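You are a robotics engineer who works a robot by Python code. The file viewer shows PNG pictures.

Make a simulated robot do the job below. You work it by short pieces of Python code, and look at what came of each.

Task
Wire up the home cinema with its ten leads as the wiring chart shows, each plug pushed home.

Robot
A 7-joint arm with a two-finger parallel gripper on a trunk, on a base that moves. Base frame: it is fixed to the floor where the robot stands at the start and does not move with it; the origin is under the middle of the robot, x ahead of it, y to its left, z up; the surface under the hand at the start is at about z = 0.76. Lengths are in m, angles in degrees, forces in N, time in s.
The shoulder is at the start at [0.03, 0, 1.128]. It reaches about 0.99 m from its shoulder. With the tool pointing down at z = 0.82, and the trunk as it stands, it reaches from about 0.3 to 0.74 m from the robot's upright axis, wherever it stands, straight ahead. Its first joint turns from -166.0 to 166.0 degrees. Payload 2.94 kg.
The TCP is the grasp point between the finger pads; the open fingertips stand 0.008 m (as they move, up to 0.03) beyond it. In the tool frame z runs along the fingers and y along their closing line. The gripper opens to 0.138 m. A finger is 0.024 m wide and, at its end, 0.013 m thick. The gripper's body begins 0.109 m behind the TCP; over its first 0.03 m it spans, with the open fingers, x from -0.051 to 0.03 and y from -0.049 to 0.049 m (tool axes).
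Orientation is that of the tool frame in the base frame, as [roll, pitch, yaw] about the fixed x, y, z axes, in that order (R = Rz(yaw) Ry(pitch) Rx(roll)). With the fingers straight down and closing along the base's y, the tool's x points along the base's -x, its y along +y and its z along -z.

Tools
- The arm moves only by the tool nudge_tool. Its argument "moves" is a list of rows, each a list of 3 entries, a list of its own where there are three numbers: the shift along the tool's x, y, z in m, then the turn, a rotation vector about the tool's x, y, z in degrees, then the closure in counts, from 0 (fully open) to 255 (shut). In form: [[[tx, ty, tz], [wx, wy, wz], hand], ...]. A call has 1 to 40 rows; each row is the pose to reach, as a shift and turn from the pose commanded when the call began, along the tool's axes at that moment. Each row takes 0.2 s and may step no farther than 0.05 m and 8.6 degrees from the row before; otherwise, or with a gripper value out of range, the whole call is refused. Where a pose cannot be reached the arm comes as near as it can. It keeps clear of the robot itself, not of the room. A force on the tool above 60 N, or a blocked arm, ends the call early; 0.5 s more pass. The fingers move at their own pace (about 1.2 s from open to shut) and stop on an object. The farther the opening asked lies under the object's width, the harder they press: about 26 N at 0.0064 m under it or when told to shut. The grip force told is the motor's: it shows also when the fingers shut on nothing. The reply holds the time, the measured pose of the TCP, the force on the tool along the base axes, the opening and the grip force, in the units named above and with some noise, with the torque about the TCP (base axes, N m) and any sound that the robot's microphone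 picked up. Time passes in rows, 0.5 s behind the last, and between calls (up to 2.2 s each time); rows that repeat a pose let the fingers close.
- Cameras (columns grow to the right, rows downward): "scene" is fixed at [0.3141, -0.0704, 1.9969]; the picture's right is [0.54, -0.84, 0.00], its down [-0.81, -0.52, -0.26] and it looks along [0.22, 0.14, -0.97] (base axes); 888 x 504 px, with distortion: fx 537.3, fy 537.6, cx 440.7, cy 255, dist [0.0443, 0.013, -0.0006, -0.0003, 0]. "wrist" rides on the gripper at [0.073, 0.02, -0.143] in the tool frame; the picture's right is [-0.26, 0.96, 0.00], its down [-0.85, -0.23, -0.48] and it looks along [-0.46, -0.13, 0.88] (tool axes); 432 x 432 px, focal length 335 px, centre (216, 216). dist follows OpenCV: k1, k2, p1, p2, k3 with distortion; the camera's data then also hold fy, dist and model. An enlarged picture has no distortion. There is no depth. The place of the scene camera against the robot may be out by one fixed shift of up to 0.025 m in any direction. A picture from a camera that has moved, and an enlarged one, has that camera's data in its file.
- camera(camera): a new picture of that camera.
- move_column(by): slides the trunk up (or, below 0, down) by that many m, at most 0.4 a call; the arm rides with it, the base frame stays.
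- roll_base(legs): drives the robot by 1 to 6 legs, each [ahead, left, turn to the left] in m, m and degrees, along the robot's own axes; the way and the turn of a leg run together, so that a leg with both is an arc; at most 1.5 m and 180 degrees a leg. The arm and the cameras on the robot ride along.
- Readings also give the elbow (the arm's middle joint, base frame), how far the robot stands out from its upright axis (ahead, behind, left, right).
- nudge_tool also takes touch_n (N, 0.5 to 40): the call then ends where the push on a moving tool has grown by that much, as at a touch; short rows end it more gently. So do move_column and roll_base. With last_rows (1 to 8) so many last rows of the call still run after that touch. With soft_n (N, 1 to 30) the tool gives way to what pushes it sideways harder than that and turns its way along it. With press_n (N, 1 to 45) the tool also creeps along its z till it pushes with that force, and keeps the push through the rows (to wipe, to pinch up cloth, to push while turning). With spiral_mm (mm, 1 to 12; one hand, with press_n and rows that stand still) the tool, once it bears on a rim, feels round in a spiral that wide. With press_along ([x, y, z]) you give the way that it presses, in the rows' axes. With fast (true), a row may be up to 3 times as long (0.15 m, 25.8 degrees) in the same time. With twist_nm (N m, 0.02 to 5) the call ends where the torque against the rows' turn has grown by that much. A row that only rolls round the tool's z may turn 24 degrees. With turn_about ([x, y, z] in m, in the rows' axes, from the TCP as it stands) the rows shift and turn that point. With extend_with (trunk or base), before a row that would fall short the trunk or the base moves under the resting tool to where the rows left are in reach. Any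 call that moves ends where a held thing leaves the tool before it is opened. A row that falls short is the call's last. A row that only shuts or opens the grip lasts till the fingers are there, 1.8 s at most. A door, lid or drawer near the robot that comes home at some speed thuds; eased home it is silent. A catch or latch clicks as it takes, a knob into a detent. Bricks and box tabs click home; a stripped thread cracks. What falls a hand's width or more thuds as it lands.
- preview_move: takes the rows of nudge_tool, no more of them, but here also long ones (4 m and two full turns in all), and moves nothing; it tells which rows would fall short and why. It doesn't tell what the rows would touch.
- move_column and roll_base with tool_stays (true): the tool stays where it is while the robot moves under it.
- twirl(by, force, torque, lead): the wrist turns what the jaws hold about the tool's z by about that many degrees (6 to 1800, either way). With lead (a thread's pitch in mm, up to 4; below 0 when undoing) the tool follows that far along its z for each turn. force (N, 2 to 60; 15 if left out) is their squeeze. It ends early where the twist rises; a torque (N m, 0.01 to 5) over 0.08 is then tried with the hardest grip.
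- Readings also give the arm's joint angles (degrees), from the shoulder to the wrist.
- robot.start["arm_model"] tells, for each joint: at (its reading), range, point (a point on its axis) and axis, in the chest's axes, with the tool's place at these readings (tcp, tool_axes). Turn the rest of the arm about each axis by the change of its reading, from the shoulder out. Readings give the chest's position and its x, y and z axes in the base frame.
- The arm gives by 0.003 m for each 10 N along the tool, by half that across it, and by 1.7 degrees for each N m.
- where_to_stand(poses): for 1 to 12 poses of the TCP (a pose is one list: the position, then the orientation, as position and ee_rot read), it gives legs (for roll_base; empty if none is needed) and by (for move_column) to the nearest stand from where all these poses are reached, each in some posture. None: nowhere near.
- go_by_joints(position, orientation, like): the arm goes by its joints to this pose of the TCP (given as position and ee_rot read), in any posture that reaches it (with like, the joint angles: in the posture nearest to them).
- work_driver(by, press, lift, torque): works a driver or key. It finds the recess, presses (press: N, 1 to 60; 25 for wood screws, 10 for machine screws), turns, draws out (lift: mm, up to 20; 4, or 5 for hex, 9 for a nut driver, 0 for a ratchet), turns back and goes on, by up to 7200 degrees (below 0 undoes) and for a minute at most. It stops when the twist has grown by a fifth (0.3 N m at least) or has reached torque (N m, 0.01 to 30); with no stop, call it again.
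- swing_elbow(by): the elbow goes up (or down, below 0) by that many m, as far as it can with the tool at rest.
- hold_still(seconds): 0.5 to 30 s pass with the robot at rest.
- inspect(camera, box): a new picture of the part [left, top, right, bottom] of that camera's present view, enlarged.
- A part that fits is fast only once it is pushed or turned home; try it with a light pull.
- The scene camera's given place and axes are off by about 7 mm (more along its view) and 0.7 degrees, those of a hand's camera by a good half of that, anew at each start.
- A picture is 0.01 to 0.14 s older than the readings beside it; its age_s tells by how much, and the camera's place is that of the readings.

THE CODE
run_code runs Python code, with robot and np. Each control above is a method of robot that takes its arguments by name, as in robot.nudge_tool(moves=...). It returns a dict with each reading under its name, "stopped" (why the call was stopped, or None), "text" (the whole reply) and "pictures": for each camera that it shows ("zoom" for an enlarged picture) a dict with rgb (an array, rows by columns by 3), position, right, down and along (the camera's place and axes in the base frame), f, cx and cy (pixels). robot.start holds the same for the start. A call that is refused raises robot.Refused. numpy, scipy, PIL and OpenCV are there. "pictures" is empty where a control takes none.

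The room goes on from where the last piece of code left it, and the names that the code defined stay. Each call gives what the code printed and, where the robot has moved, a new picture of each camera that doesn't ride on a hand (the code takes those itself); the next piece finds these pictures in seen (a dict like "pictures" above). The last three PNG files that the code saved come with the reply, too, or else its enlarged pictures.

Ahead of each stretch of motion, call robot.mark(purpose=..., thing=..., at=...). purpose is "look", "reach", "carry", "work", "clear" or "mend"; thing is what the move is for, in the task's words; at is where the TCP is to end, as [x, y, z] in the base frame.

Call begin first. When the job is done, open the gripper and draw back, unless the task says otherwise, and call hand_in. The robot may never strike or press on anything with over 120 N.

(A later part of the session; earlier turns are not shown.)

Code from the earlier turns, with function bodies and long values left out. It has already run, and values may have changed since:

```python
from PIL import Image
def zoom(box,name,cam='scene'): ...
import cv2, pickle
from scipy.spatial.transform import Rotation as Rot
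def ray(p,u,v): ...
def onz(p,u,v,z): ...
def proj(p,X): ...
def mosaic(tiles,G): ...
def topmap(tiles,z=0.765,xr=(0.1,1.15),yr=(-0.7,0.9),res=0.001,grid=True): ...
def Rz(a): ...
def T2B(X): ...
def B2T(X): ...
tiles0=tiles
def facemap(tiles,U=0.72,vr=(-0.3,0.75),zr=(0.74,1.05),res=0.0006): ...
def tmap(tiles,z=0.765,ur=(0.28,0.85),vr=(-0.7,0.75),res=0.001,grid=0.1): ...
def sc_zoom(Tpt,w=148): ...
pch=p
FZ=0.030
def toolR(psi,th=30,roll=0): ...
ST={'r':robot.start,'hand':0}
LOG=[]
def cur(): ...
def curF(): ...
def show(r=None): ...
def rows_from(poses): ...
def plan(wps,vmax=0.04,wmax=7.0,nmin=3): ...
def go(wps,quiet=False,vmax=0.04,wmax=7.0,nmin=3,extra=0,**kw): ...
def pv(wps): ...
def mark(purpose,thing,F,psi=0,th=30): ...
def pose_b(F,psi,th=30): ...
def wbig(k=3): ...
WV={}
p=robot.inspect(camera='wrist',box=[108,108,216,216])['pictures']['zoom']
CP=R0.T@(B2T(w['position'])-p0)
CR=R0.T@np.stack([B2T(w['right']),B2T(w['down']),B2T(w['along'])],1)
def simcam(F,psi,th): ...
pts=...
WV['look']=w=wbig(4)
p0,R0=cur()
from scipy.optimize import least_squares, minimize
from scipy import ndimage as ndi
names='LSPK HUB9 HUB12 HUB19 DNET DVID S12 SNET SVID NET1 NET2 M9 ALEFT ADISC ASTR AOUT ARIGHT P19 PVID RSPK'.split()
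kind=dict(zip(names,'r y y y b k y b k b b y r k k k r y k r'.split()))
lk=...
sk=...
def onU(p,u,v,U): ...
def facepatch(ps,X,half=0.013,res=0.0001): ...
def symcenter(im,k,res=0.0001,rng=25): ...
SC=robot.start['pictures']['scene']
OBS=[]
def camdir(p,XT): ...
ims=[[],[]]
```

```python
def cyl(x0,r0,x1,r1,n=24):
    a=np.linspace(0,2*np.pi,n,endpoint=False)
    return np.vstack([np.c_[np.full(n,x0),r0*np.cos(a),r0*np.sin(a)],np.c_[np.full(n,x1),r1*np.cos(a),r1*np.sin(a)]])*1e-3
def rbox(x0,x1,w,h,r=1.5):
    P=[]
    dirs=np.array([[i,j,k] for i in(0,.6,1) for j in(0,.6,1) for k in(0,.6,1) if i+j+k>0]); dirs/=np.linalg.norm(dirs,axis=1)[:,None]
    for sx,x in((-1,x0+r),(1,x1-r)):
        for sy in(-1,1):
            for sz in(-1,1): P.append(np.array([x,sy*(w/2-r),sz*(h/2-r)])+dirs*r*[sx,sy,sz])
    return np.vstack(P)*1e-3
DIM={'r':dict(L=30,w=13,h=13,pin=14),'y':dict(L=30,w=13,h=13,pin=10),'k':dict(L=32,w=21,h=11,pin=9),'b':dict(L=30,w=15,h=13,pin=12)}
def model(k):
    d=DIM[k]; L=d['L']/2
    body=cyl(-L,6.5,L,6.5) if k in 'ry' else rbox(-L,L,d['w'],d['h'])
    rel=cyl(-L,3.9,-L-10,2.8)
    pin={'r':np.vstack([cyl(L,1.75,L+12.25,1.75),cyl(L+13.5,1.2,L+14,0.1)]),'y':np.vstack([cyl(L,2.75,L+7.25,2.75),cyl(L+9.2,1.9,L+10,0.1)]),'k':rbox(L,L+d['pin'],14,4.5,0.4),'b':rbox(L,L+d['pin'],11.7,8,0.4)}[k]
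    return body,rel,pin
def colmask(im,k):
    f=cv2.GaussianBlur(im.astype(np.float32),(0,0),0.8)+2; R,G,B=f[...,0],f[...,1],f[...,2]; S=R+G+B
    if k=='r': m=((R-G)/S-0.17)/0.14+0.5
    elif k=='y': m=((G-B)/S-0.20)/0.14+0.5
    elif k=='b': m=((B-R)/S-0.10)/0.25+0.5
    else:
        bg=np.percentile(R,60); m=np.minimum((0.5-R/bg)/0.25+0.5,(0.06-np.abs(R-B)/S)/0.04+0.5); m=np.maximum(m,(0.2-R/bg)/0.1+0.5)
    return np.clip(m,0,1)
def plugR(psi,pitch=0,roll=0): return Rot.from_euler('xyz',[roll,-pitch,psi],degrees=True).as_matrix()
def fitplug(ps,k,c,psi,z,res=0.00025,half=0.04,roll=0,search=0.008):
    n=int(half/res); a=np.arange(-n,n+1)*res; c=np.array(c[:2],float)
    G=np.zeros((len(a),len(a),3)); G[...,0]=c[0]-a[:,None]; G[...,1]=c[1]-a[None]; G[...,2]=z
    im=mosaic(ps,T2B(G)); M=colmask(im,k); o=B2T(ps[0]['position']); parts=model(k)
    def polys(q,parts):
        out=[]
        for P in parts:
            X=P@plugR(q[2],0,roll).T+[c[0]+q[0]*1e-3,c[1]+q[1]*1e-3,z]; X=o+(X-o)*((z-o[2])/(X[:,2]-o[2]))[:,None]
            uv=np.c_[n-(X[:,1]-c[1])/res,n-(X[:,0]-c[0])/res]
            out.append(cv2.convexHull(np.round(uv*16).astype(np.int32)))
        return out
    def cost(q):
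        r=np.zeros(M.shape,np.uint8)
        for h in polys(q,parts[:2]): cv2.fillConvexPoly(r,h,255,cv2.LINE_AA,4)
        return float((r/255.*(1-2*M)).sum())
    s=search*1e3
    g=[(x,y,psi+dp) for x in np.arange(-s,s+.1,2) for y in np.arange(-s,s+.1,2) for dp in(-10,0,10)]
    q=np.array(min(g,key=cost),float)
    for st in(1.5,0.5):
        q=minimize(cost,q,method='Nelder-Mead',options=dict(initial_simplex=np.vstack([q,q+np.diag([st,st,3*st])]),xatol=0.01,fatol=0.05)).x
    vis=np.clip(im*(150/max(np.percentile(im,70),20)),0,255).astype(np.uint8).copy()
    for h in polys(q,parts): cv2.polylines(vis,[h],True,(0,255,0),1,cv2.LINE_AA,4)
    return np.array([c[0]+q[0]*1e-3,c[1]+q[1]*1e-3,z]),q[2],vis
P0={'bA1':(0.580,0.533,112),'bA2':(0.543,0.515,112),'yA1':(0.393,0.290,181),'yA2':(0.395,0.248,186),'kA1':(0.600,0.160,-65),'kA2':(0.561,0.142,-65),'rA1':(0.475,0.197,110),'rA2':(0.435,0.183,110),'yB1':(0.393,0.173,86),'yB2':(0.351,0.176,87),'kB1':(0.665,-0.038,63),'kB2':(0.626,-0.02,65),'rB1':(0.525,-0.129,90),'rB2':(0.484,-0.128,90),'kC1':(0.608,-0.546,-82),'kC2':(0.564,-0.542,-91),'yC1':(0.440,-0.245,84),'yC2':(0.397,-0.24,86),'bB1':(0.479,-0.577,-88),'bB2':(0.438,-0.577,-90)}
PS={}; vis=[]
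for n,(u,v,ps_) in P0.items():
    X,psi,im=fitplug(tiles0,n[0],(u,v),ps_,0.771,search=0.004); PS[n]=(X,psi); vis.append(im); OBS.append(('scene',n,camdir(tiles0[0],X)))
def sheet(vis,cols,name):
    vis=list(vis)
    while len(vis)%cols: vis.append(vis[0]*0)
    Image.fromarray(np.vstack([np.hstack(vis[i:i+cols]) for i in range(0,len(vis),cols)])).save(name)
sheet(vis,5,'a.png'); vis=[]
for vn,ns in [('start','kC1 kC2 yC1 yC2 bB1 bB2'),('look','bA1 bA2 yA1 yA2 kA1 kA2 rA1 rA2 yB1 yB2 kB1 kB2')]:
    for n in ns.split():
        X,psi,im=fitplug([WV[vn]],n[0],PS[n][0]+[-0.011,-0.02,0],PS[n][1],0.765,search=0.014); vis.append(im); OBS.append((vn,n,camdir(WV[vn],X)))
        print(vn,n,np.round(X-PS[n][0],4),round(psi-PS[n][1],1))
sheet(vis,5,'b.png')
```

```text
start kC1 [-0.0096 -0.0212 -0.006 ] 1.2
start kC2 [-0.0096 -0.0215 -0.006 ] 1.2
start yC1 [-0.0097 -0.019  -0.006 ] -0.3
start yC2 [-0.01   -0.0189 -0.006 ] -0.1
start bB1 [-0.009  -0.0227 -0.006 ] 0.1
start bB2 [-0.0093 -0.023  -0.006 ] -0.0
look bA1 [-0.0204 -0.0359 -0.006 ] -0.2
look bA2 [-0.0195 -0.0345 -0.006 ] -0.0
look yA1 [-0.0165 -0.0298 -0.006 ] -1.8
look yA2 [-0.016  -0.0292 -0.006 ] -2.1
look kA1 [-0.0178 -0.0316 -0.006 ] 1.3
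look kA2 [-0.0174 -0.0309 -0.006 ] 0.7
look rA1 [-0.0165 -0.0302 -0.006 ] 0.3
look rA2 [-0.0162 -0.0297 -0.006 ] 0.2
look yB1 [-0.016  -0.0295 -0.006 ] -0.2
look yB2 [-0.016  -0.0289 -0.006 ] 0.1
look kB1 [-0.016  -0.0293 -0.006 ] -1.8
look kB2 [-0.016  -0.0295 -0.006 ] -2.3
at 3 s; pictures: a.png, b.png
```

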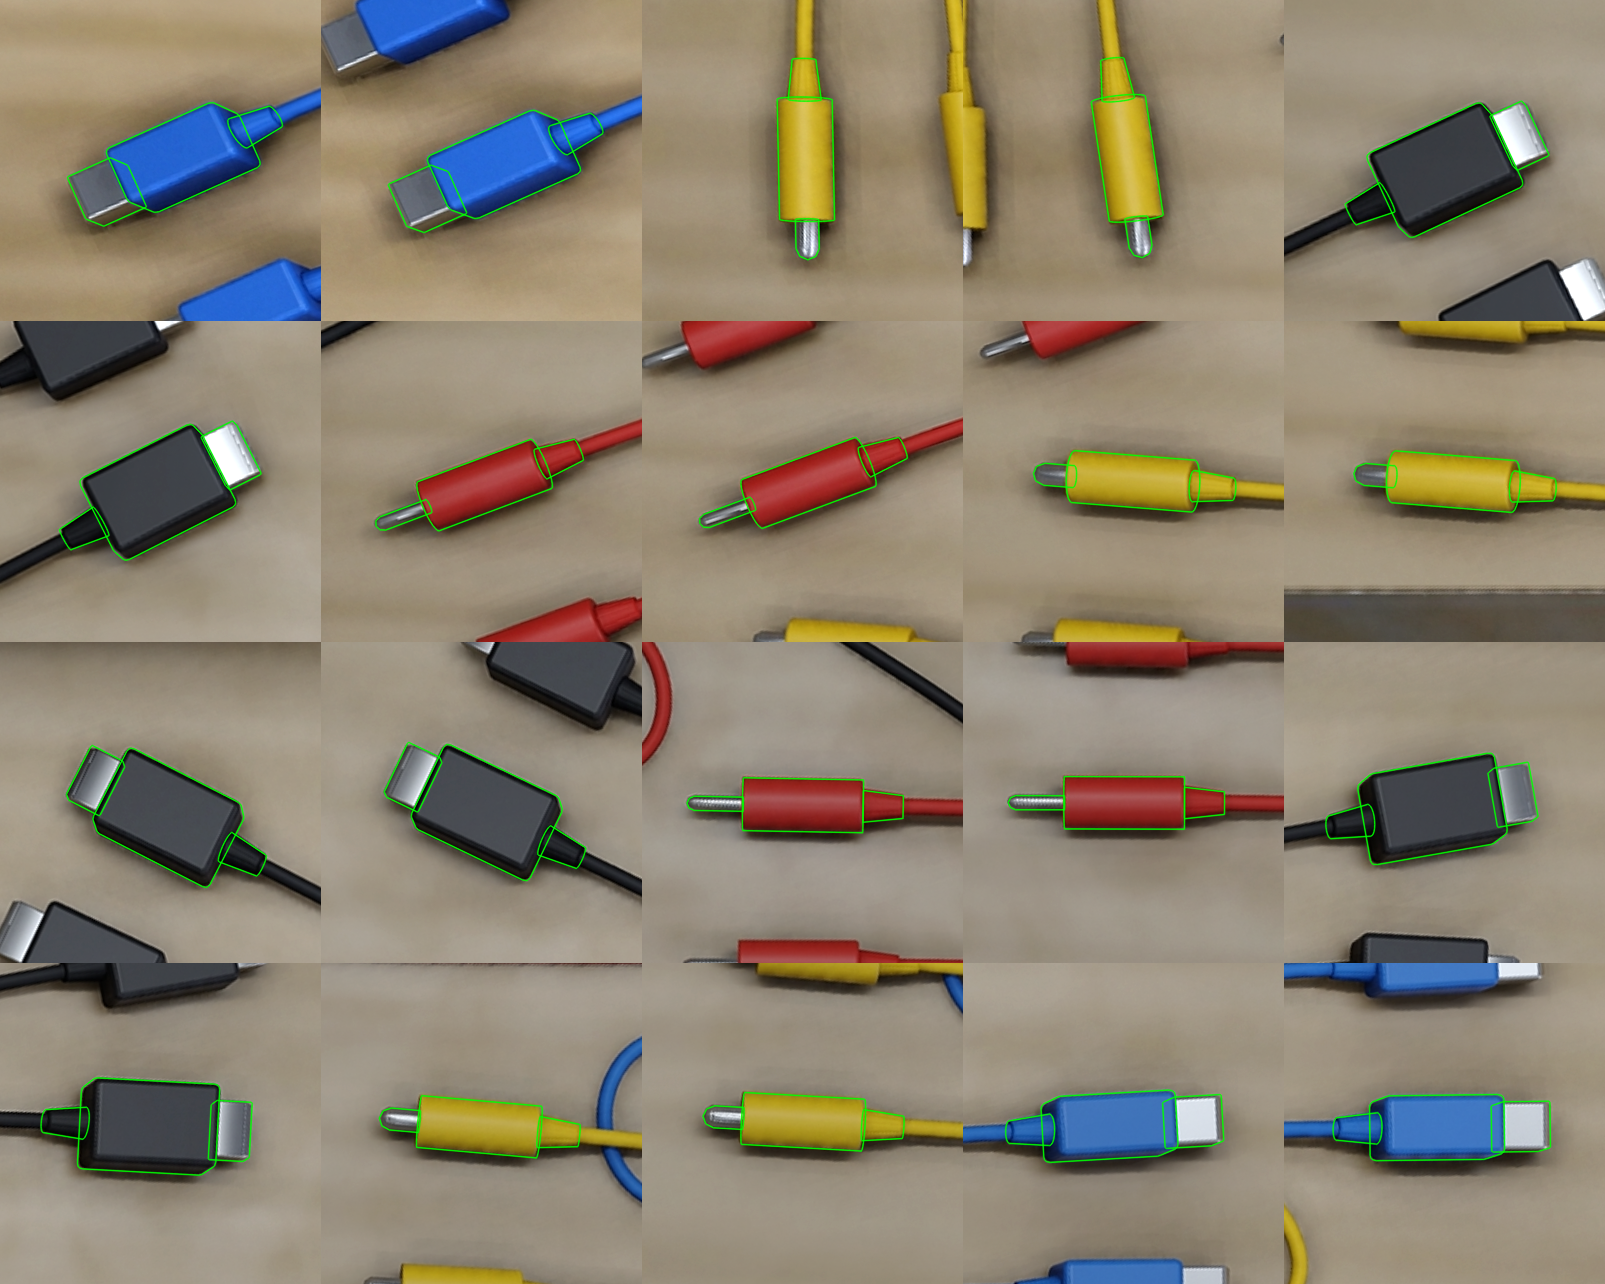

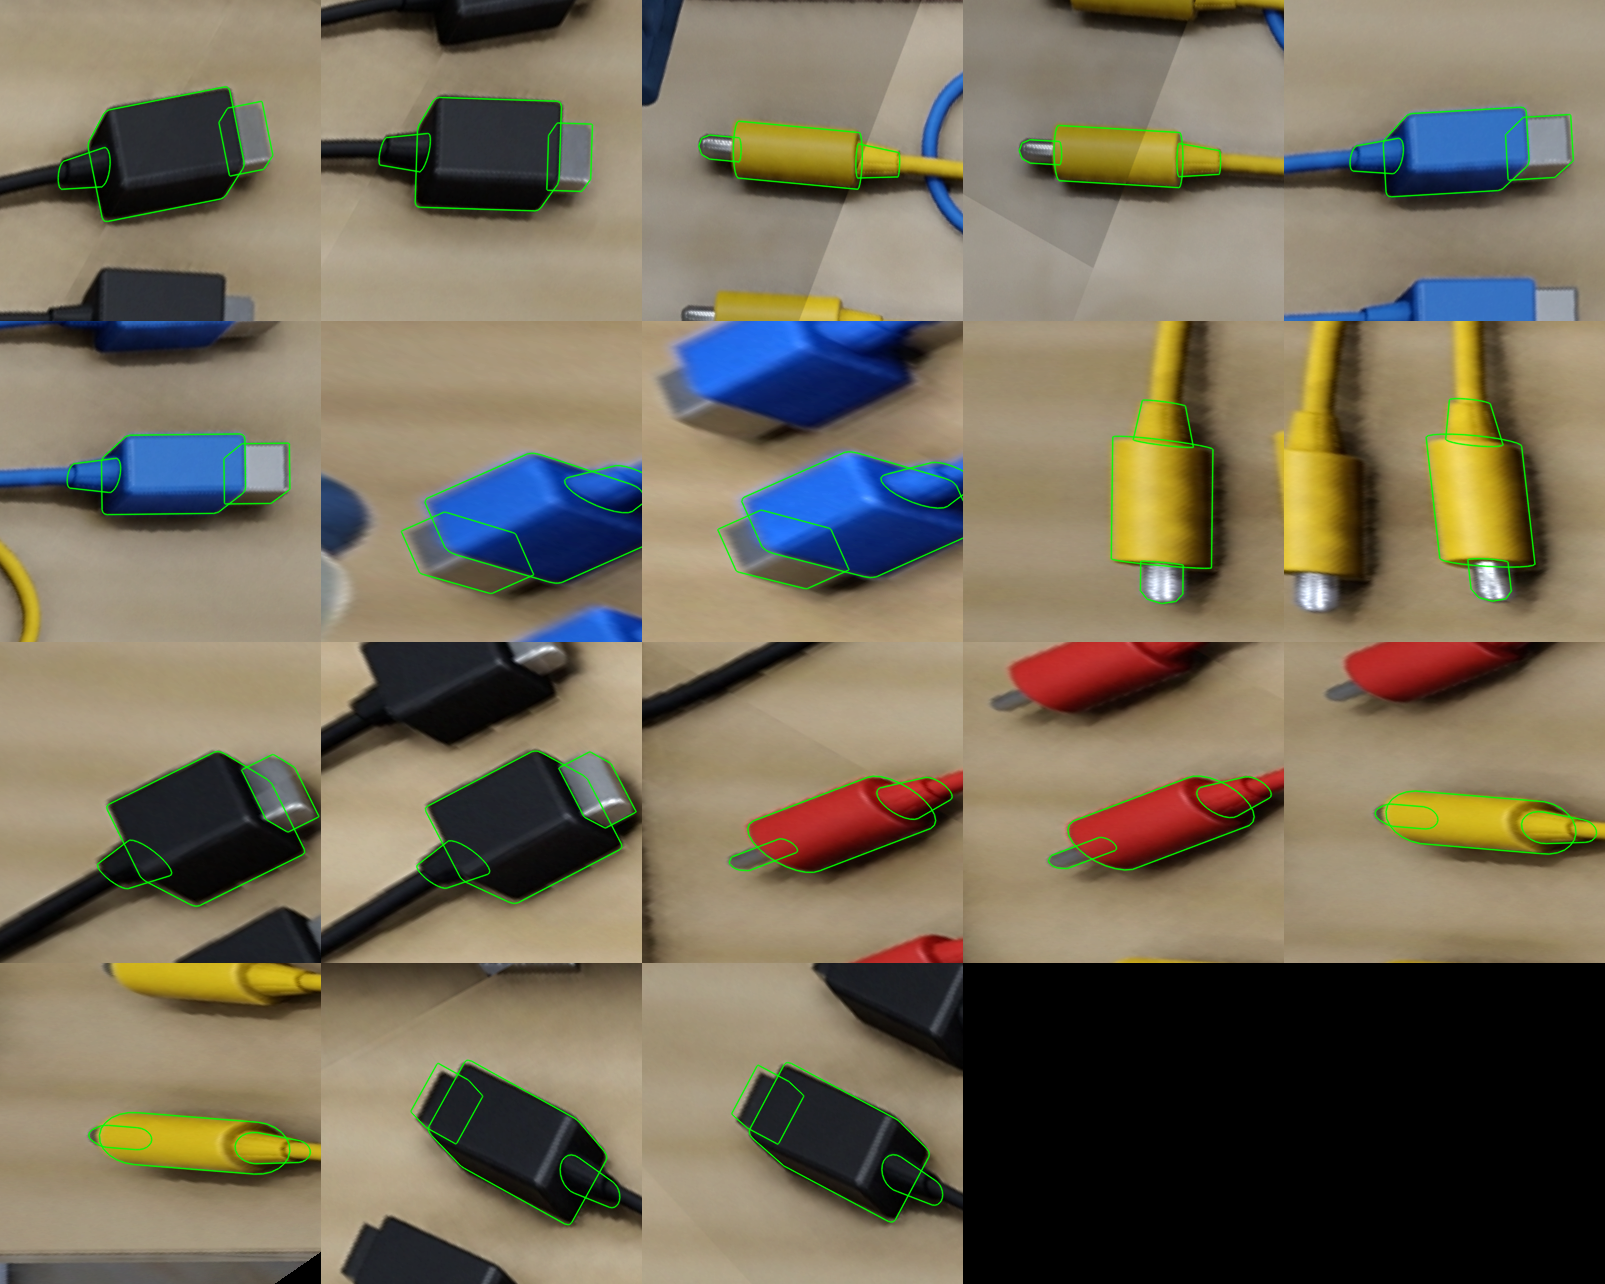

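```python
dev=dict(zip(names,'ls hub hub hub disc disc str str str mod mod mod amp amp amp amp amp prj prj rs'.split()))
devs=sorted(set(dev.values()))
def axesT(p): return np.stack([B2T(p['right']),B2T(p['down']),B2T(p['along'])],1)
def ortho(M):
    u,s,vt=np.linalg.svd(M); return u@vt
WV['start']['tool']=None
X=onU(WV['start'],1661,1155,0.71); d,s=symcenter(facepatch([WV['start']],X),'r',rng=15); OBS.append(('start','RSPK',camdir(WV['start'],X+d)))
CAL={}
EXTRA=[]
def BA(verbose=True):
    plugs=sorted({o[1] for o in OBS if o[1] not in names})
    ix={}; x0=[]
    def add(k,v): ix[k]=slice(len(x0),len(x0)+len(v)); x0.extend(v)
    add('sc',[-0.01,-0.02,0,0,0,0]); add('wr',[0]*6); add('zt',[0.757]); add('face',[0.71,0]); add('du',[0]*len(devs)); add('dz',[0.85]*len(devs))
    for n,b in zip(names,sk): add(n,[0.73-b[0]*0.0006])
    for n in plugs: add(n,list(PS[n][0][:2]+[-0.01,-0.02]))
    wv=[v for v in WV if any(o[0]==v for o in OBS)]
    for v in wv: add('v'+v,[0]*6)
    def L(x,n):
        if n in names:
            V=x[ix[n]][0]; f=x[ix['face']]; i=devs.index(dev[n]); return np.array([f[0]+f[1]*V+x[ix['du']][i],V,x[ix['dz']][i]])
        return np.r_[x[ix[n]],x[ix['zt']][0]+DIM[n[0]]['h']/2000]
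    def cams(x):
        C={}; e=x[ix['sc']]; C['scene']=(B2T(SC['position'])+e[:3],ortho(axesT(SC))@Rot.from_rotvec(e[3:]).as_matrix()); e=x[ix['wr']]
        for v in wv:
            A=ortho(axesT(WV[v])); g=x[ix['v'+v]]; C[v]=(B2T(WV[v]['position'])+A@e[:3]+g[:3],A@Rot.from_rotvec(e[3:]+g[3:]).as_matrix())
        return C
    def res(x,full=True):
        C=cams(x); r=[]
        for v,n,d in OBS:
            o,A=C[v]; q=A.T@(L(x,n)-o); dist=np.linalg.norm(q); e=(q/dist-d)*dist
            sg=np.hypot(0.0001,dist*0.00015) if n in names else np.hypot(0.0003,dist*0.0003)
            if v!='scene' and n.startswith('kB'): sg*=4
            r.append(e/sg if full else e)
        if not full: return np.array(r)
        r=list(np.concatenate(r))
        r+=list(x[ix['sc']]/([0.02]*3+[0.012]*3))+list(x[ix['wr']]/([0.003]*3+[0.006]*3))+list(x[ix['du']]/0.002)
        for v in wv: r+=list(x[ix['v'+v]]/([0.0002]*3+[0.0004]*3))
        for f in EXTRA: r+=list(np.atleast_1d(f(x,ix,L)))
        return np.array(r)
    s=least_squares(res,np.array(x0,float),x_scale=0.001,loss='soft_l1',f_scale=2); x=s.x
    sd=np.sqrt(np.diag(np.linalg.pinv(s.jac.T@s.jac)))
    CAL.update(sc=x[ix['sc']],wr=x[ix['wr']],zt=x[ix['zt']][0],face=x[ix['face']],S={n:L(x,n) for n in names},P={n:L(x,n) for n in plugs})
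    if verbose:
        for k in['sc','wr','zt','face','du','dz']: print(k,np.round(x[ix[k]]*1e3,2),'+-',np.round(sd[ix[k]]*1e3,2))
        print(devs); e=np.linalg.norm(res(x,False),axis=1)*1e3
        for v in ['scene']+wv: print(v,'rms mm %.2f'%np.sqrt(np.mean([a*a for a,o in zip(e,OBS) if o[0]==v])),[(o[1],round(a,1)) for a,o in zip(e,OBS) if o[0]==v and a>0.7])
BA()
def fix(p,cam):
    """picture with the calibrated camera pose"""
    q=dict(p); A=ortho(axesT(p)); e=CAL['sc' if cam=='scene' else 'wr']
    q['position']=T2B(B2T(p['position'])+(e[:3] if cam=='scene' else A@e[:3])); A=A@Rot.from_rotvec(e[3:]).as_matrix()
    q['right'],q['down'],q['along']=T2B(A[:,0]),T2B(A[:,1]),T2B(A[:,2]); return q
for n in names: print(n,np.round(CAL['S'][n],4))
print({n:np.round(v,4) for n,v in CAL['P'].items() if n[:2]=='rB'})
def tri(obs):
    A=np.zeros((3,3)); b=np.zeros(3)
    for p,u,v in obs:
        d=B2T(ray(p,u,v)); M=np.eye(3)-np.outer(d,d); A+=M; b+=M@B2T(p['position'])
    return np.linalg.solve(A,b)
wl=fix(WV['look'],'wrist'); pc=fix(pch,'scene')
print('shelf front right top',tri([(wl,1727-1045,1727-813),(pc,757,484)]),'left',tri([(wl,1727-463,1727-768),(pc,94,284)]),'chart top right',tri([(wl,1727-1092,1727-152),(pc,797,13)]))
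```

```text
sc [ -1.52 -17.93   2.06  -6.15   3.47  -2.82] +- [ 3.96  3.94 15.58  3.81  2.35  3.18]
wr [-1.18  1.38  4.18 -8.43 -2.15  0.1 ] +- [1.72 2.81 1.95 1.26 3.07 2.11]
zt [760.34] +- [9.21]
face [712.42  -2.23] +- [8.2  3.05]
du [ 0.01 -0.01  0.04 -0.01 -0.07 -0.03  0.01  0.06] +- [0.73 0.73 0.74 0.8  0.73 0.78 0.82 0.75]
dz [799.58 842.1  787.3  799.54 875.59 895.81 799.62 902.86] +- [8.65 7.83 8.89 8.66 7.2  6.84 8.69 6.7 ]
['amp', 'disc', 'hub', 'ls', 'mod', 'prj', 'rs', 'str']
scene rms mm 0.11 []
start rms mm 0.06 []
look rms mm 0.11 []
LSPK [0.711  0.6135 0.7995]
HUB9 [0.7115 0.431  0.7873]
HUB12 [0.7116 0.3701 0.7873]
HUB19 [0.7118 0.3093 0.7873]
DNET [0.7115 0.39   0.8421]
DVID [0.7117 0.314  0.8421]
S12 [0.7115 0.4354 0.9029]
SNET [0.7116 0.3796 0.9029]
SVID [0.7118 0.3239 0.9029]
NET1 [0.7118 0.2277 0.8756]
NET2 [0.712  0.17   0.8756]
M9 [0.7121 0.1123 0.8756]
ALEFT [0.7119 0.2281 0.7996]
ADISC [0.7121 0.1522 0.7996]
ASTR [0.7123 0.0743 0.7996]
AOUT [ 0.7124 -0.0096  0.7996]
ARIGHT [ 0.7127 -0.1157  0.7996]
P19 [0.7123 0.0254 0.8958]
PVID [ 0.7125 -0.0434  0.8958]
RSPK [ 0.713  -0.2369  0.7996]
{'rB1': array([ 0.5181, -0.1537,  0.7668]), 'rB2': array([ 0.4776, -0.1529,  0.7668])}
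shelf front right top [ 0.72944586 -0.05454092  0.99309369] left [0.72562885 0.42715    0.99628299] chart top right [ 0.87913945 -0.0199137   1.26176757]
at 3 s; pictures: none, as the robot has not moved
```

```python
c=CAL['P']['rB1']; psi=PS['rB1'][1]; print(psi)
mark('reach','red lead, plug for RIGHT SPEAKER: IN',c,psi)
go([([c[0],c[1]-0.015,0.815],psi,30,185)])
WV['h1']=w=wbig(4)
p0,R0=cur(); print(R0.T@(B2T(w['position'])-p0), R0.T@axesT(w))
Image.fromarray(w['rgb'][::-1,::-1]).save('a.png')
```

```text
88.97182760698405
11 rows
F [ 0.5166 -0.168   0.8136] psi 89.10 th 29.90 roll 0.17 | fT [ 0.6 -0.1  0.4] tq [0.01 0.03 0.  ] open 0.0373 grip 0.0 | j [36.3, 58.6, 28.4, 82.3, 1.6, 58.8, -121.5] stop: None
    joints allow a turn about the tool's z of: [330.0, -90.0]
[ 0.07183376  0.01849522 -0.14171587] [[-2.63777785e-01 -8.48402203e-01 -4.58998808e-01]
 [ 9.64531198e-01 -2.31957626e-01 -1.25777050e-01]
 [ 2.40741004e-04 -4.75934798e-01  8.79492648e-01]]
at 6 s; pictures: scene, a.png
```

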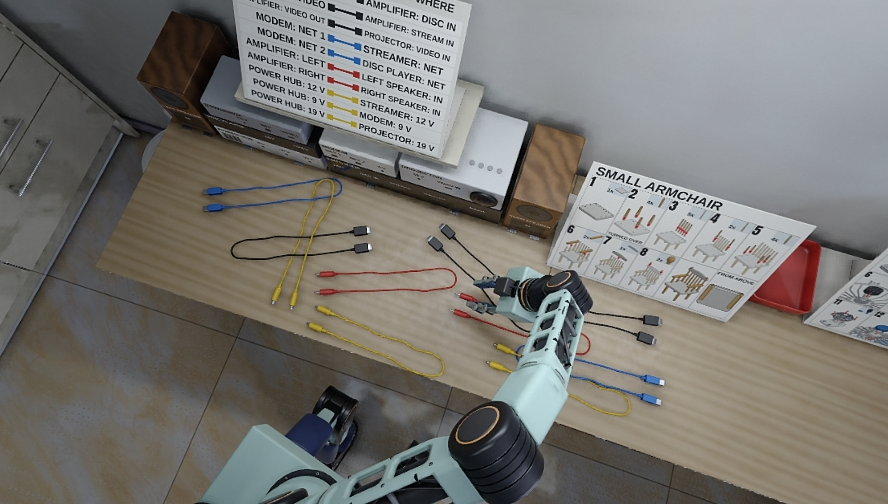

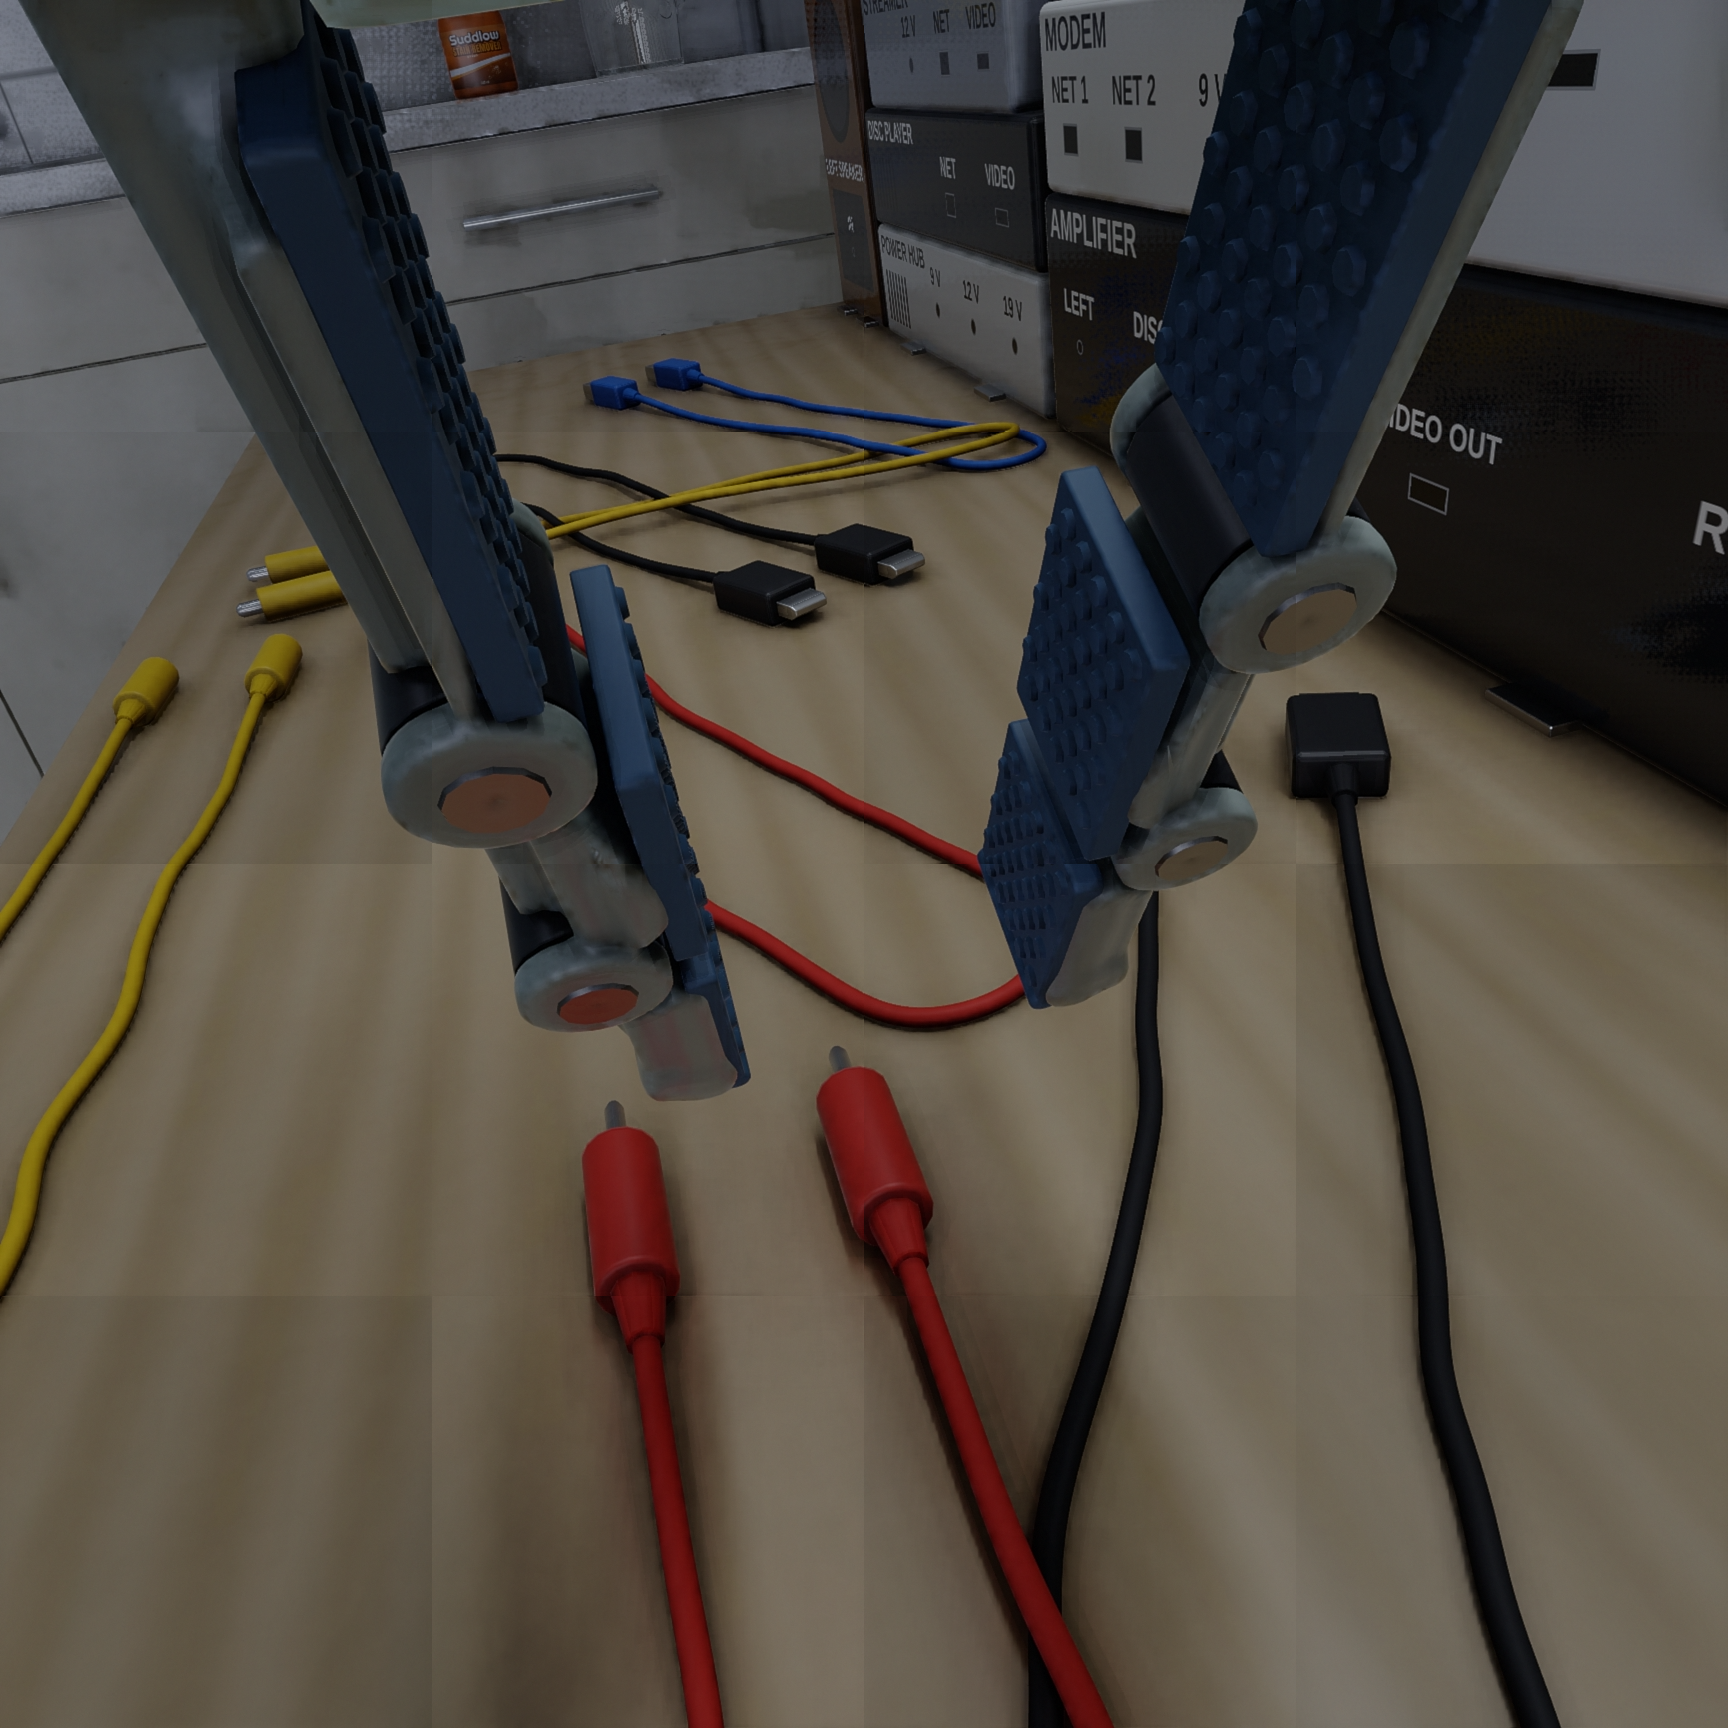

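```python
def addview(vn,socks='',plugs='',name='a.png'):
    w=fix(WV[vn],'wrist'); vis=[]
    for n in socks.split():
        X=CAL['S'][n].copy()
        for it in range(2):
            d,s=symcenter(facepatch([w],X,half=0.015),kind[n],rng=30 if it==0 else 6); X=X+d
        OBS.append((vn,n,camdir(w,X))); print(n,np.round((X-CAL['S'][n])*1e3,1),round(s,2),end='; ')
        im=facepatch([w],X,res=0.0001,half=0.016)[:321,:321].copy(); im=np.clip(im*2.0,0,255).astype(np.uint8); cv2.drawMarker(im,(160,160),(0,255,0),0,14,1); vis.append(cv2.resize(im,(321,321)))
    for n in plugs.split():
        X,psi,im=fitplug([w],n[0],CAL['P'][n],PS[n][1],CAL['P'][n][2]); vis.append(cv2.resize(im,(321,321))); OBS.append((vn,n,camdir(w,X))); print(n,np.round((X-CAL['P'][n])*1e3,1),round(psi,1),end='; ')
    print(); sheet(vis,5,name)
addview('h1','HUB9 HUB12 HUB19 DNET DVID S12 SNET SVID NET1 NET2 ALEFT AOUT','rB1 rB2 yB1 yB2')
BA()
```

```text
HUB9 [0.  0.6 1.9] 0.99; HUB12 [0.  0.8 2.1] 0.99; HUB19 [0.  0.8 2.3] 0.99; DNET [0.  0.9 1.8] 0.93; DVID [0. 1. 2.] 0.96; S12 [0.  0.8 1.5] 0.99; SNET [0.  1.  1.6] 0.99; SVID [0.  1.4 1.7] 0.99; NET1 [0.  1.3 2. ] 1.0; NET2 [0.  1.5 2.1] 1.0; ALEFT [0.  1.2 2.3] 0.98; AOUT [0.  1.8 2.9] 0.99; rB1 [1.1 5.  0. ] 88.0; rB2 [0.7 5.1 0. ] 90.0; yB1 [0.1 6.7 0. ] 86.7; yB2 [-0.5  7.   0. ] 86.3; 
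sc [ -5.26 -16.78  -7.12  -3.69   2.08  -6.41] +- [1.99 2.17 2.01 1.89 1.57 1.84]
wr [ 1.   -3.09  7.57 -9.92  1.25 -2.1 ] +- [0.61 1.13 0.8  0.65 1.6  1.23]
zt [758.41] +- [1.33]
face [708.25  -5.68] +- [1.01 1.98]
du [ 0.08 -0.03  0.1   0.04 -0.12 -0.13  0.12 -0.05] +- [0.72 0.72 0.72 0.78 0.72 0.75 0.79 0.72]
dz [798.17 840.48 786.01 798.24 873.7  893.77 798.13 900.87] +- [1.42 1.45 1.47 1.51 1.42 1.43 1.39 1.45]
['amp', 'disc', 'hub', 'ls', 'mod', 'prj', 'rs', 'str']
scene rms mm 0.12 []
start rms mm 0.05 []
look rms mm 0.13 []
h1 rms mm 0.07 []
at 6 s; pictures: a.png
```

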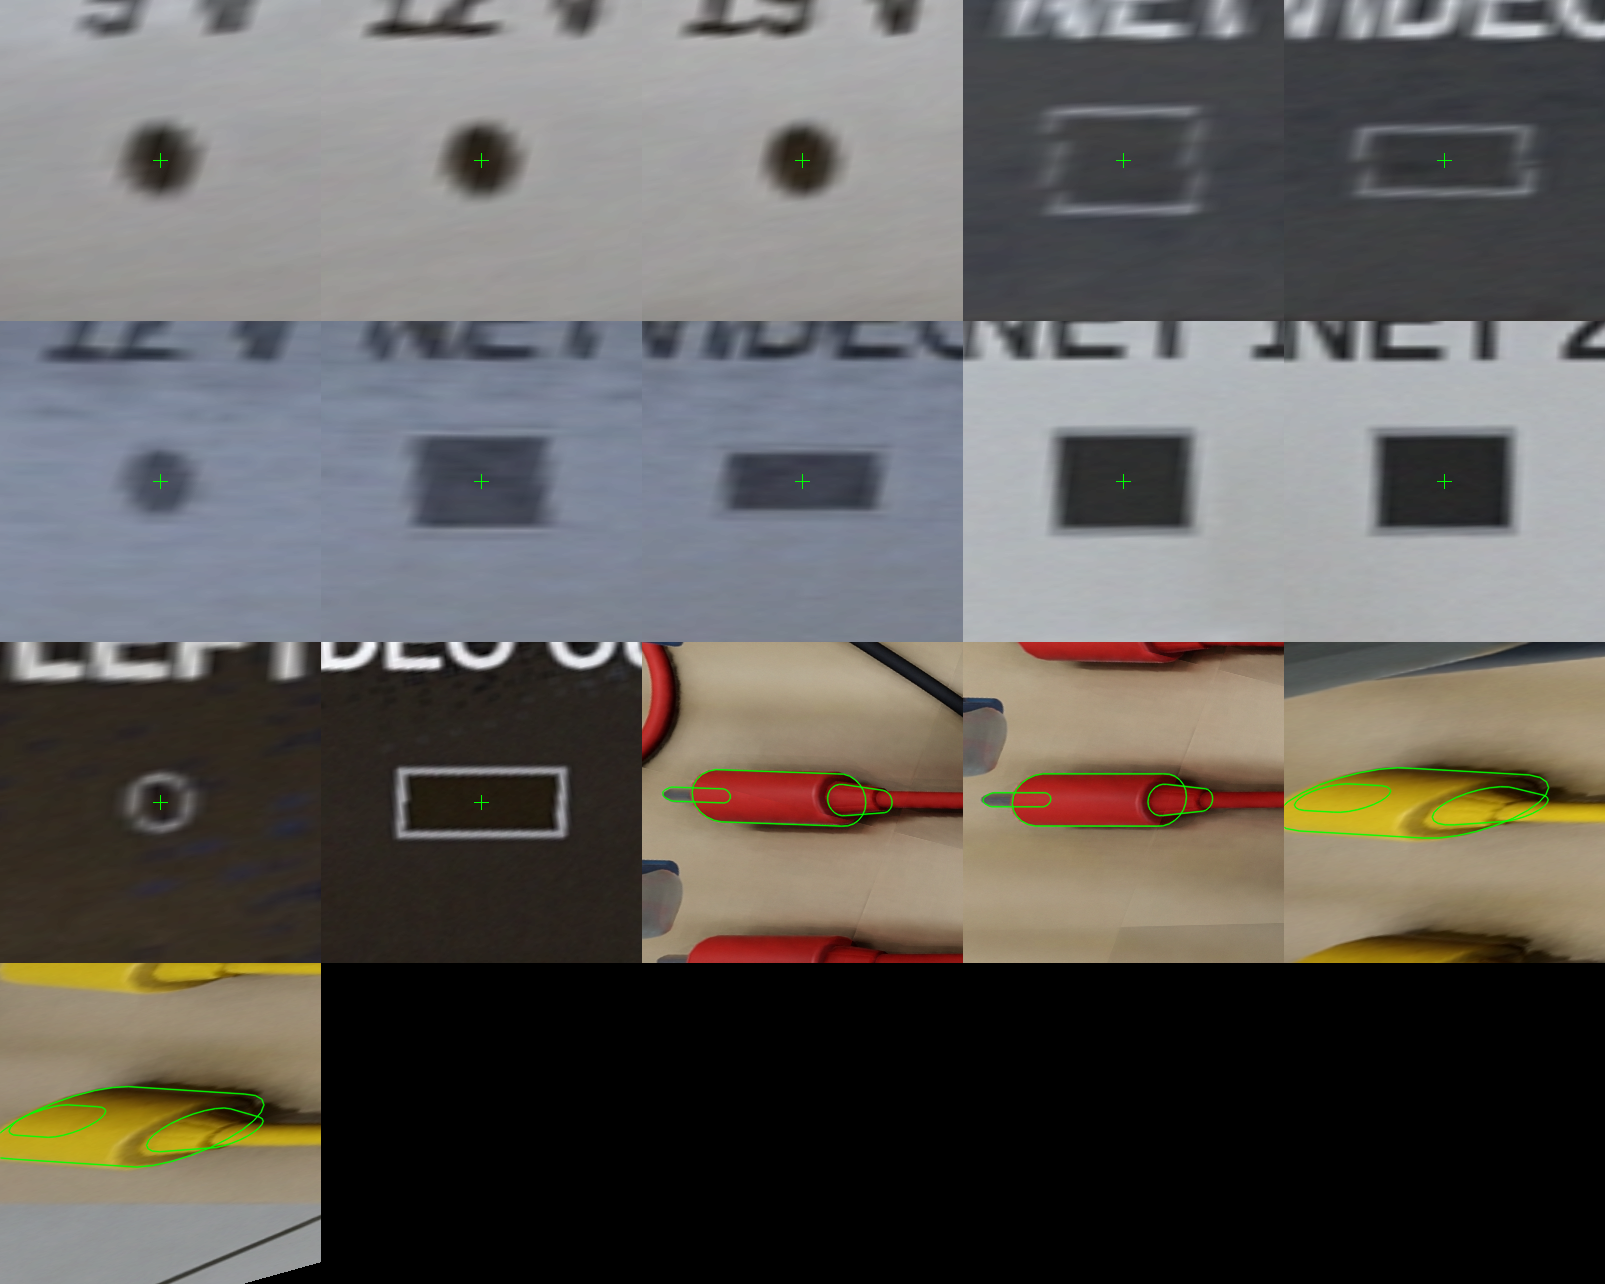

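```python
CP=np.array([0.0727,0.0198,-0.1425]); 
CR=ortho(np.array([[-0.2631,-0.8487,-0.4588],[0.9648,-0.2313,-0.1255],[0.0003,-0.4757,0.8796]]))
def toolcam():
    e=CAL['wr']; return CP+CR@e[:3], CR@Rot.from_rotvec(e[3:]).as_matrix()
def tray(u,v,f=1338.9,c=864):
    o,A=toolcam(); return o,A@np.array([(u-c)/f,(v-c)/f,1])
def ony(u,v,y):
    o,d=tray(u,v); return o+d*(y-o[1])/d[1]
def crop(w,x0,y0,n,s=4,g=2.0):
    im=cv2.resize(w['rgb'][y0:y0+n,x0:x0+n],None,fx=s,fy=s,interpolation=cv2.INTER_CUBIC); im=np.clip(im*g,0,255).astype(np.uint8)
    for k in range(0,n,50):
        cv2.putText(im,str(x0+k),(k*s,12),0,0.45,(255,255,0),1); cv2.putText(im,str(y0+k),(0,k*s+24 if k==0 else k*s),0,0.45,(255,255,0),1)
        for m in range(0,n,50): cv2.drawMarker(im,(k*s+s//2,m*s+s//2),(255,255,0),0,5,1)
    return im
sheet([crop(WV['look'],100,870,400,2),crop(WV['look'],1328,560,400,2),crop(WV['h1'],550,680,400,2),crop(WV['h1'],900,600,400,2)],2,'a.png')
print(toolcam())
for u,v,y in[(285,889,-.069),(370,1041,-.069),(157,1062,-.069),(262,1218,-.069),(1443,597,.069),(1454,792,.069),(1600,712,.069),(1597,928,.069)]: print(np.round(ony(u,v,y)*1e3,1))
for u,v,y in[(1727-1032,1727-1006,-.01865),(1727-978,1727-860,-.01865),(1727-750,1727-1080,.01865)]: print(np.round(ony(u,v,y)*1e3,1))
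```

```text
(array([ 0.07158681,  0.02052921, -0.13436856]), array([[-2.60762666e-01, -8.44625767e-01, -4.67557639e-01],
       [ 9.65402904e-01, -2.28011190e-01, -1.26523244e-01],
       [ 2.56418404e-04, -4.84374041e-01,  8.74860973e-01]]))
[ 11.1 -69.    7. ]
[-12.7 -69.    7.2]
[ 10.8 -69.  -27.1]
[-11.1 -69.  -26.7]
[12.2 69.   5.6]
[-12.1  69.    6. ]
[ 13.5  69.  -29.5]
[ -9.1  69.  -28.8]
[ 11.4 -18.6  27.7]
[-11.8 -18.6  28.7]
[-10.3  18.6  87.1]
at 6 s; pictures: a.png
```

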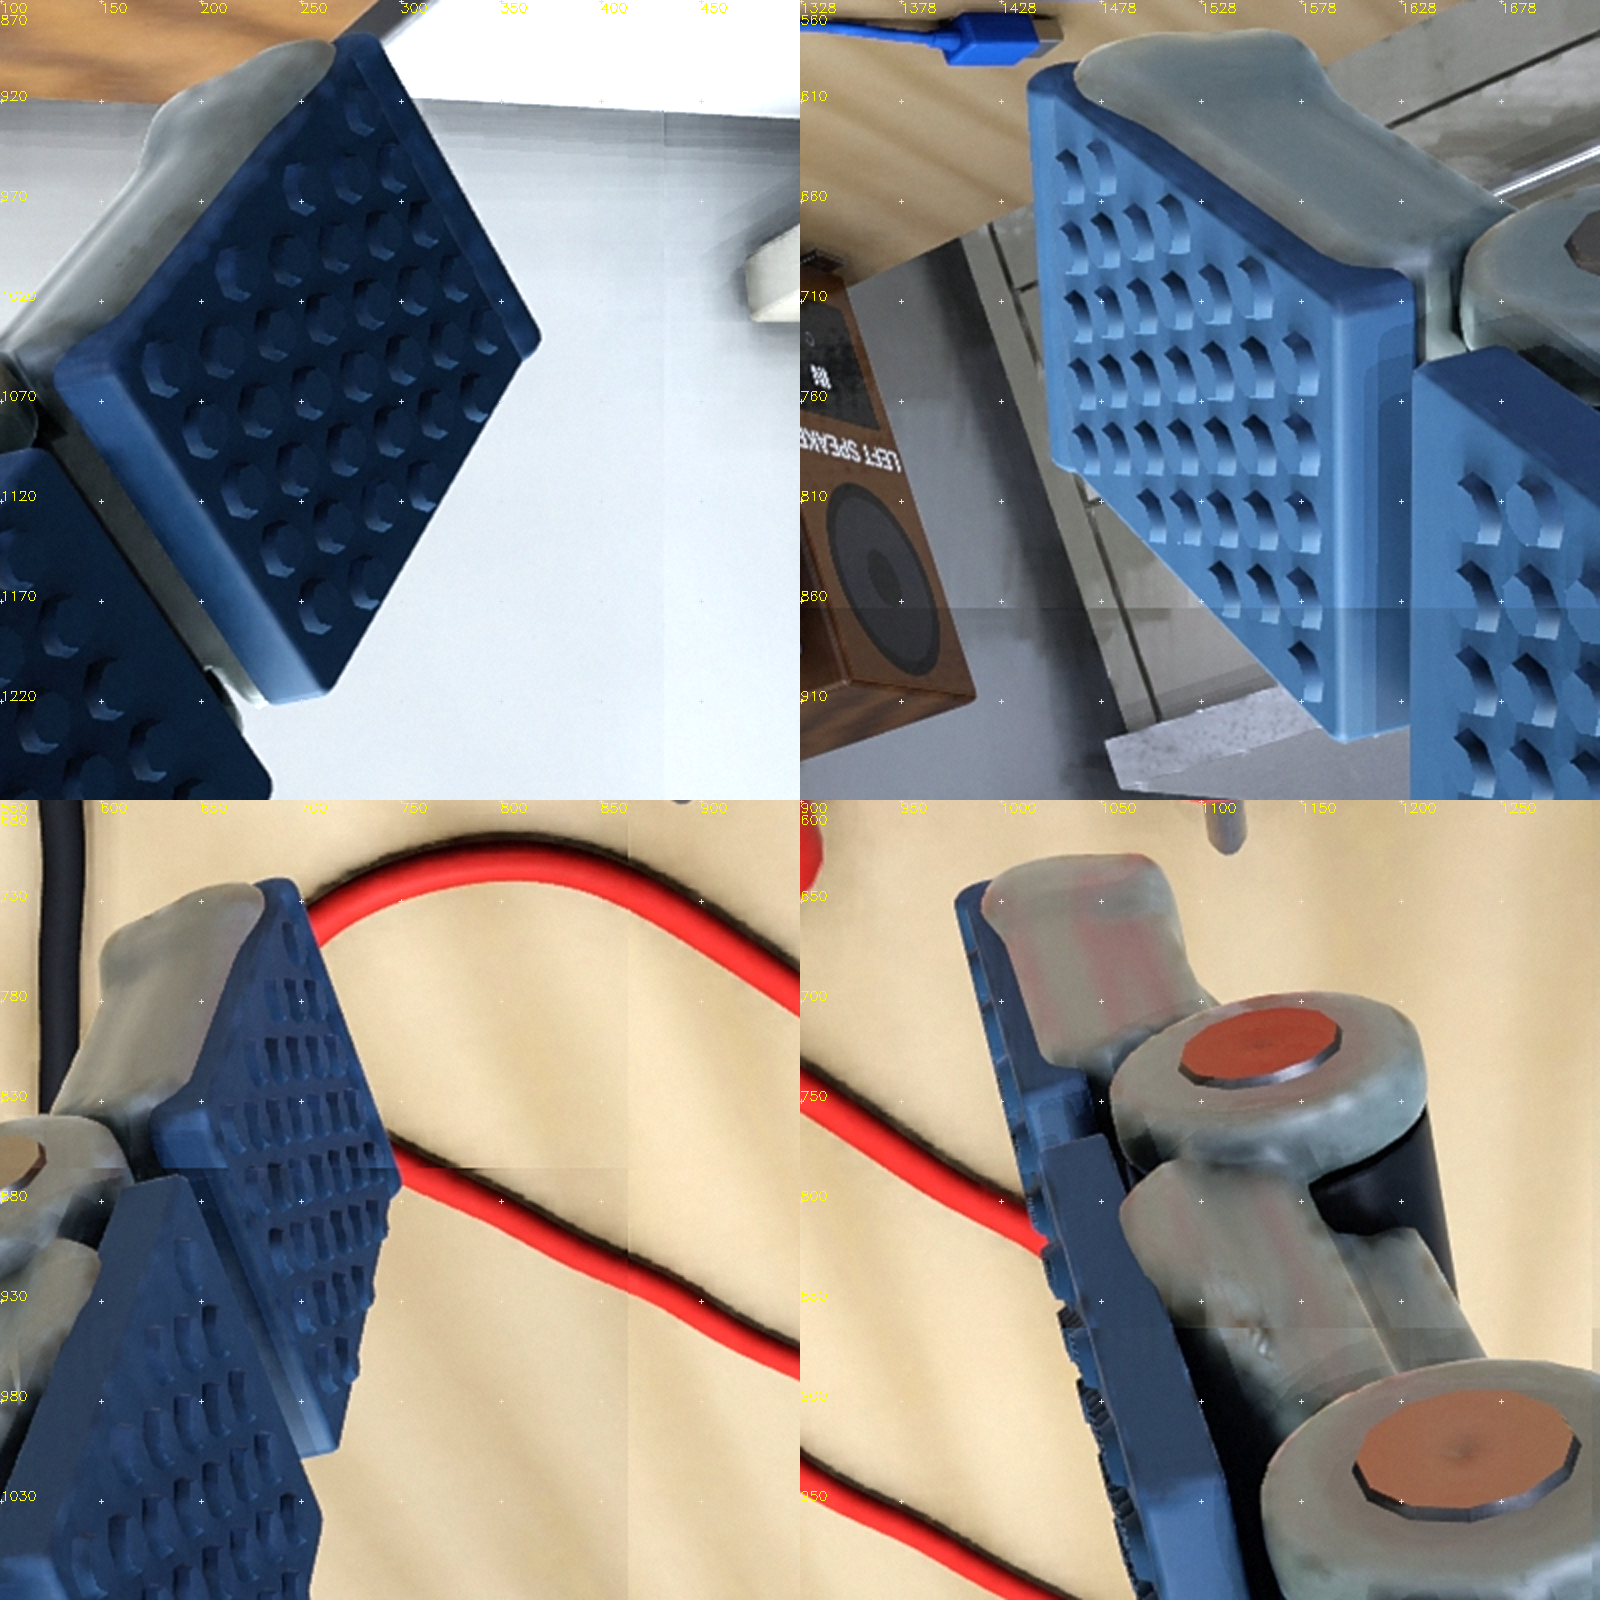

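```python
FC=[(283,889,.0118,-.069,0),(370,1040,-.0118,-.069,0),(1443,598,.0118,.069,0),(1455,792,-.0118,.069,0),(695,721,.0118,-.01865,1),(750,872,-.0118,-.01865,1),(978,646,.0118,.01865,1)]
def fres(x,ix,L):
    e=x[ix['wr']]; o=CP+CR@e[:3]; A=CR@Rot.from_rotvec(e[3:]).as_matrix(); r=[]
    for u,v,px,py,k in FC:
        d=A@np.array([(u-864)/1338.9,(v-864)/1338.9,1]); d/=np.linalg.norm(d); q=np.array([px,py,[0.0072,0.0285][k]])-o
        e_=q-d*(q@d); r+=list(e_/[0.0005,0.0003,0.0007])
    return r
EXTRA[:]=[fres]; BA(); print(toolcam()[0],np.round(fres(np.r_[CAL['wr']],{'wr':slice(0,6)},None),1))
def sync():
    p=robot.camera(camera='wrist')['pictures']['wrist']; R=ortho(axesT(p))@CR.T; ST['pose']=(B2T(p['position'])-R@CP,R); ST['wp']=p
def cur(): return ST['pose']
def go(wps,quiet=False,vmax=0.04,wmax=7.0,nmin=3,extra=0,**kw):
    poses,K=plan(wps,vmax,wmax,nmin); poses+= [poses[-1]]*extra
    return run(poses,quiet,**kw)
RD=[]
def run(poses,quiet=False,**kw):
    r=robot.nudge_tool(moves=rows_from(poses),**kw); ST['r']=r; ST['hand']=int(round(poses[-1][2])); LOG.append(r['text']); sync()
    p,R=cur(); RD.append(R.T@(B2T(r['position'])-p))
    if not quiet: print(len(poses),'rows; off target mm',np.round((curF()[0]-poses[-1][0])*1e3,1)); show()
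    return r
sync(); show()
w=fix(WV['h1'],'wrist'); c,psi,im=fitplug([w],'r',CAL['P']['rB1'],89,CAL['zt']+0.0065); print(c,psi)
psi=88.7
F0=curF()[0]; R=toolR(psi); zc=CAL['zt']+0.006
mark('reach','red lead, plug for RIGHT SPEAKER: IN',[c[0],c[1],zc],psi)
poses,K=plan([([c[0],c[1]-0.002,zc+0.016],psi,30,200),([c[0],c[1],zc+0.004],psi,30,203)],vmax=0.012)
poses+=[(np.array([c[0],c[1],zc+dz]),R,203) for dz in(0.0025,0.001,-0.0005,-0.002,-0.0035)]
r=run(poses,touch_n=2.0)
Image.fromarray(wbig(3)['rgb'][::-1,::-1]).save('a.png')
```

```text
sc [ -4.9  -16.69  -7.31  -3.98   2.06  -6.  ] +- [1.94 1.95 1.31 1.76 1.47 1.22]
wr [ 0.67 -3.65  8.04 -9.91  1.3  -1.7 ] +- [0.24 0.22 0.32 0.57 1.1  0.85]
zt [757.6] +- [0.53]
face [708.51  -5.32] +- [0.88 1.39]
du [ 0.07 -0.02  0.09  0.   -0.09 -0.1   0.06 -0.02] +- [0.72 0.72 0.72 0.77 0.72 0.74 0.79 0.72]
dz [797.32 839.63 785.15 797.42 872.86 892.92 797.34 900.05] +- [0.53 0.54 0.61 0.72 0.47 0.47 0.59 0.5 ]
['amp', 'disc', 'hub', 'ls', 'mod', 'prj', 'rs', 'str']
scene rms mm 0.13 []
start rms mm 0.05 []
look rms mm 0.14 []
h1 rms mm 0.06 []
[ 0.07193781  0.02027859 -0.13369252] [ 0.1  0.4  0.1  0.1 -0.6 -0.1 -0.5 -0.3 -0.1  0.4 -0.   0.2  0.2  0.8
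  0.1  0.   0.4  0.1 -0.4 -1.4 -0.1]
F [ 0.5179 -0.1669  0.8134] psi 89.06 th 29.92 roll 0.20 | fT [ 0.6 -0.1  0.4] tq [0.01 0.03 0.  ] open 0.0373 grip 0.0 | j [36.3, 58.6, 28.4, 82.3, 1.6, 58.8, -121.5] stop: None
    joints allow a turn about the tool's z of: [330.0, -90.0]
[ 0.51580026 -0.15066271  0.76409827] 87.98258580170227
12 rows; off target mm [ 0.2 -2.   6.5]
F [ 0.516  -0.1527  0.7666] psi 88.61 th 30.18 roll -0.11 | fT [-0.5  1.7  0.6] tq [0.03 0.02 0.01] open 0.0279 grip 0.1 | j [35.4, 63.2, 27.9, 83.4, 1.1, 53.1, -122.1] stop: stopped in row 11: the force on the tool changed by as much as was asked; the commanded pose now lies on the row's line, as far along as the tool got
    joints allow a turn about the tool's z of: [330.0, -90.0]
    stopped in row 11: the force on the tool changed by as much as was asked; the commanded pose now lies on the row's line, as far along as the tool got
at 10 s; pictures: scene, a.png
```

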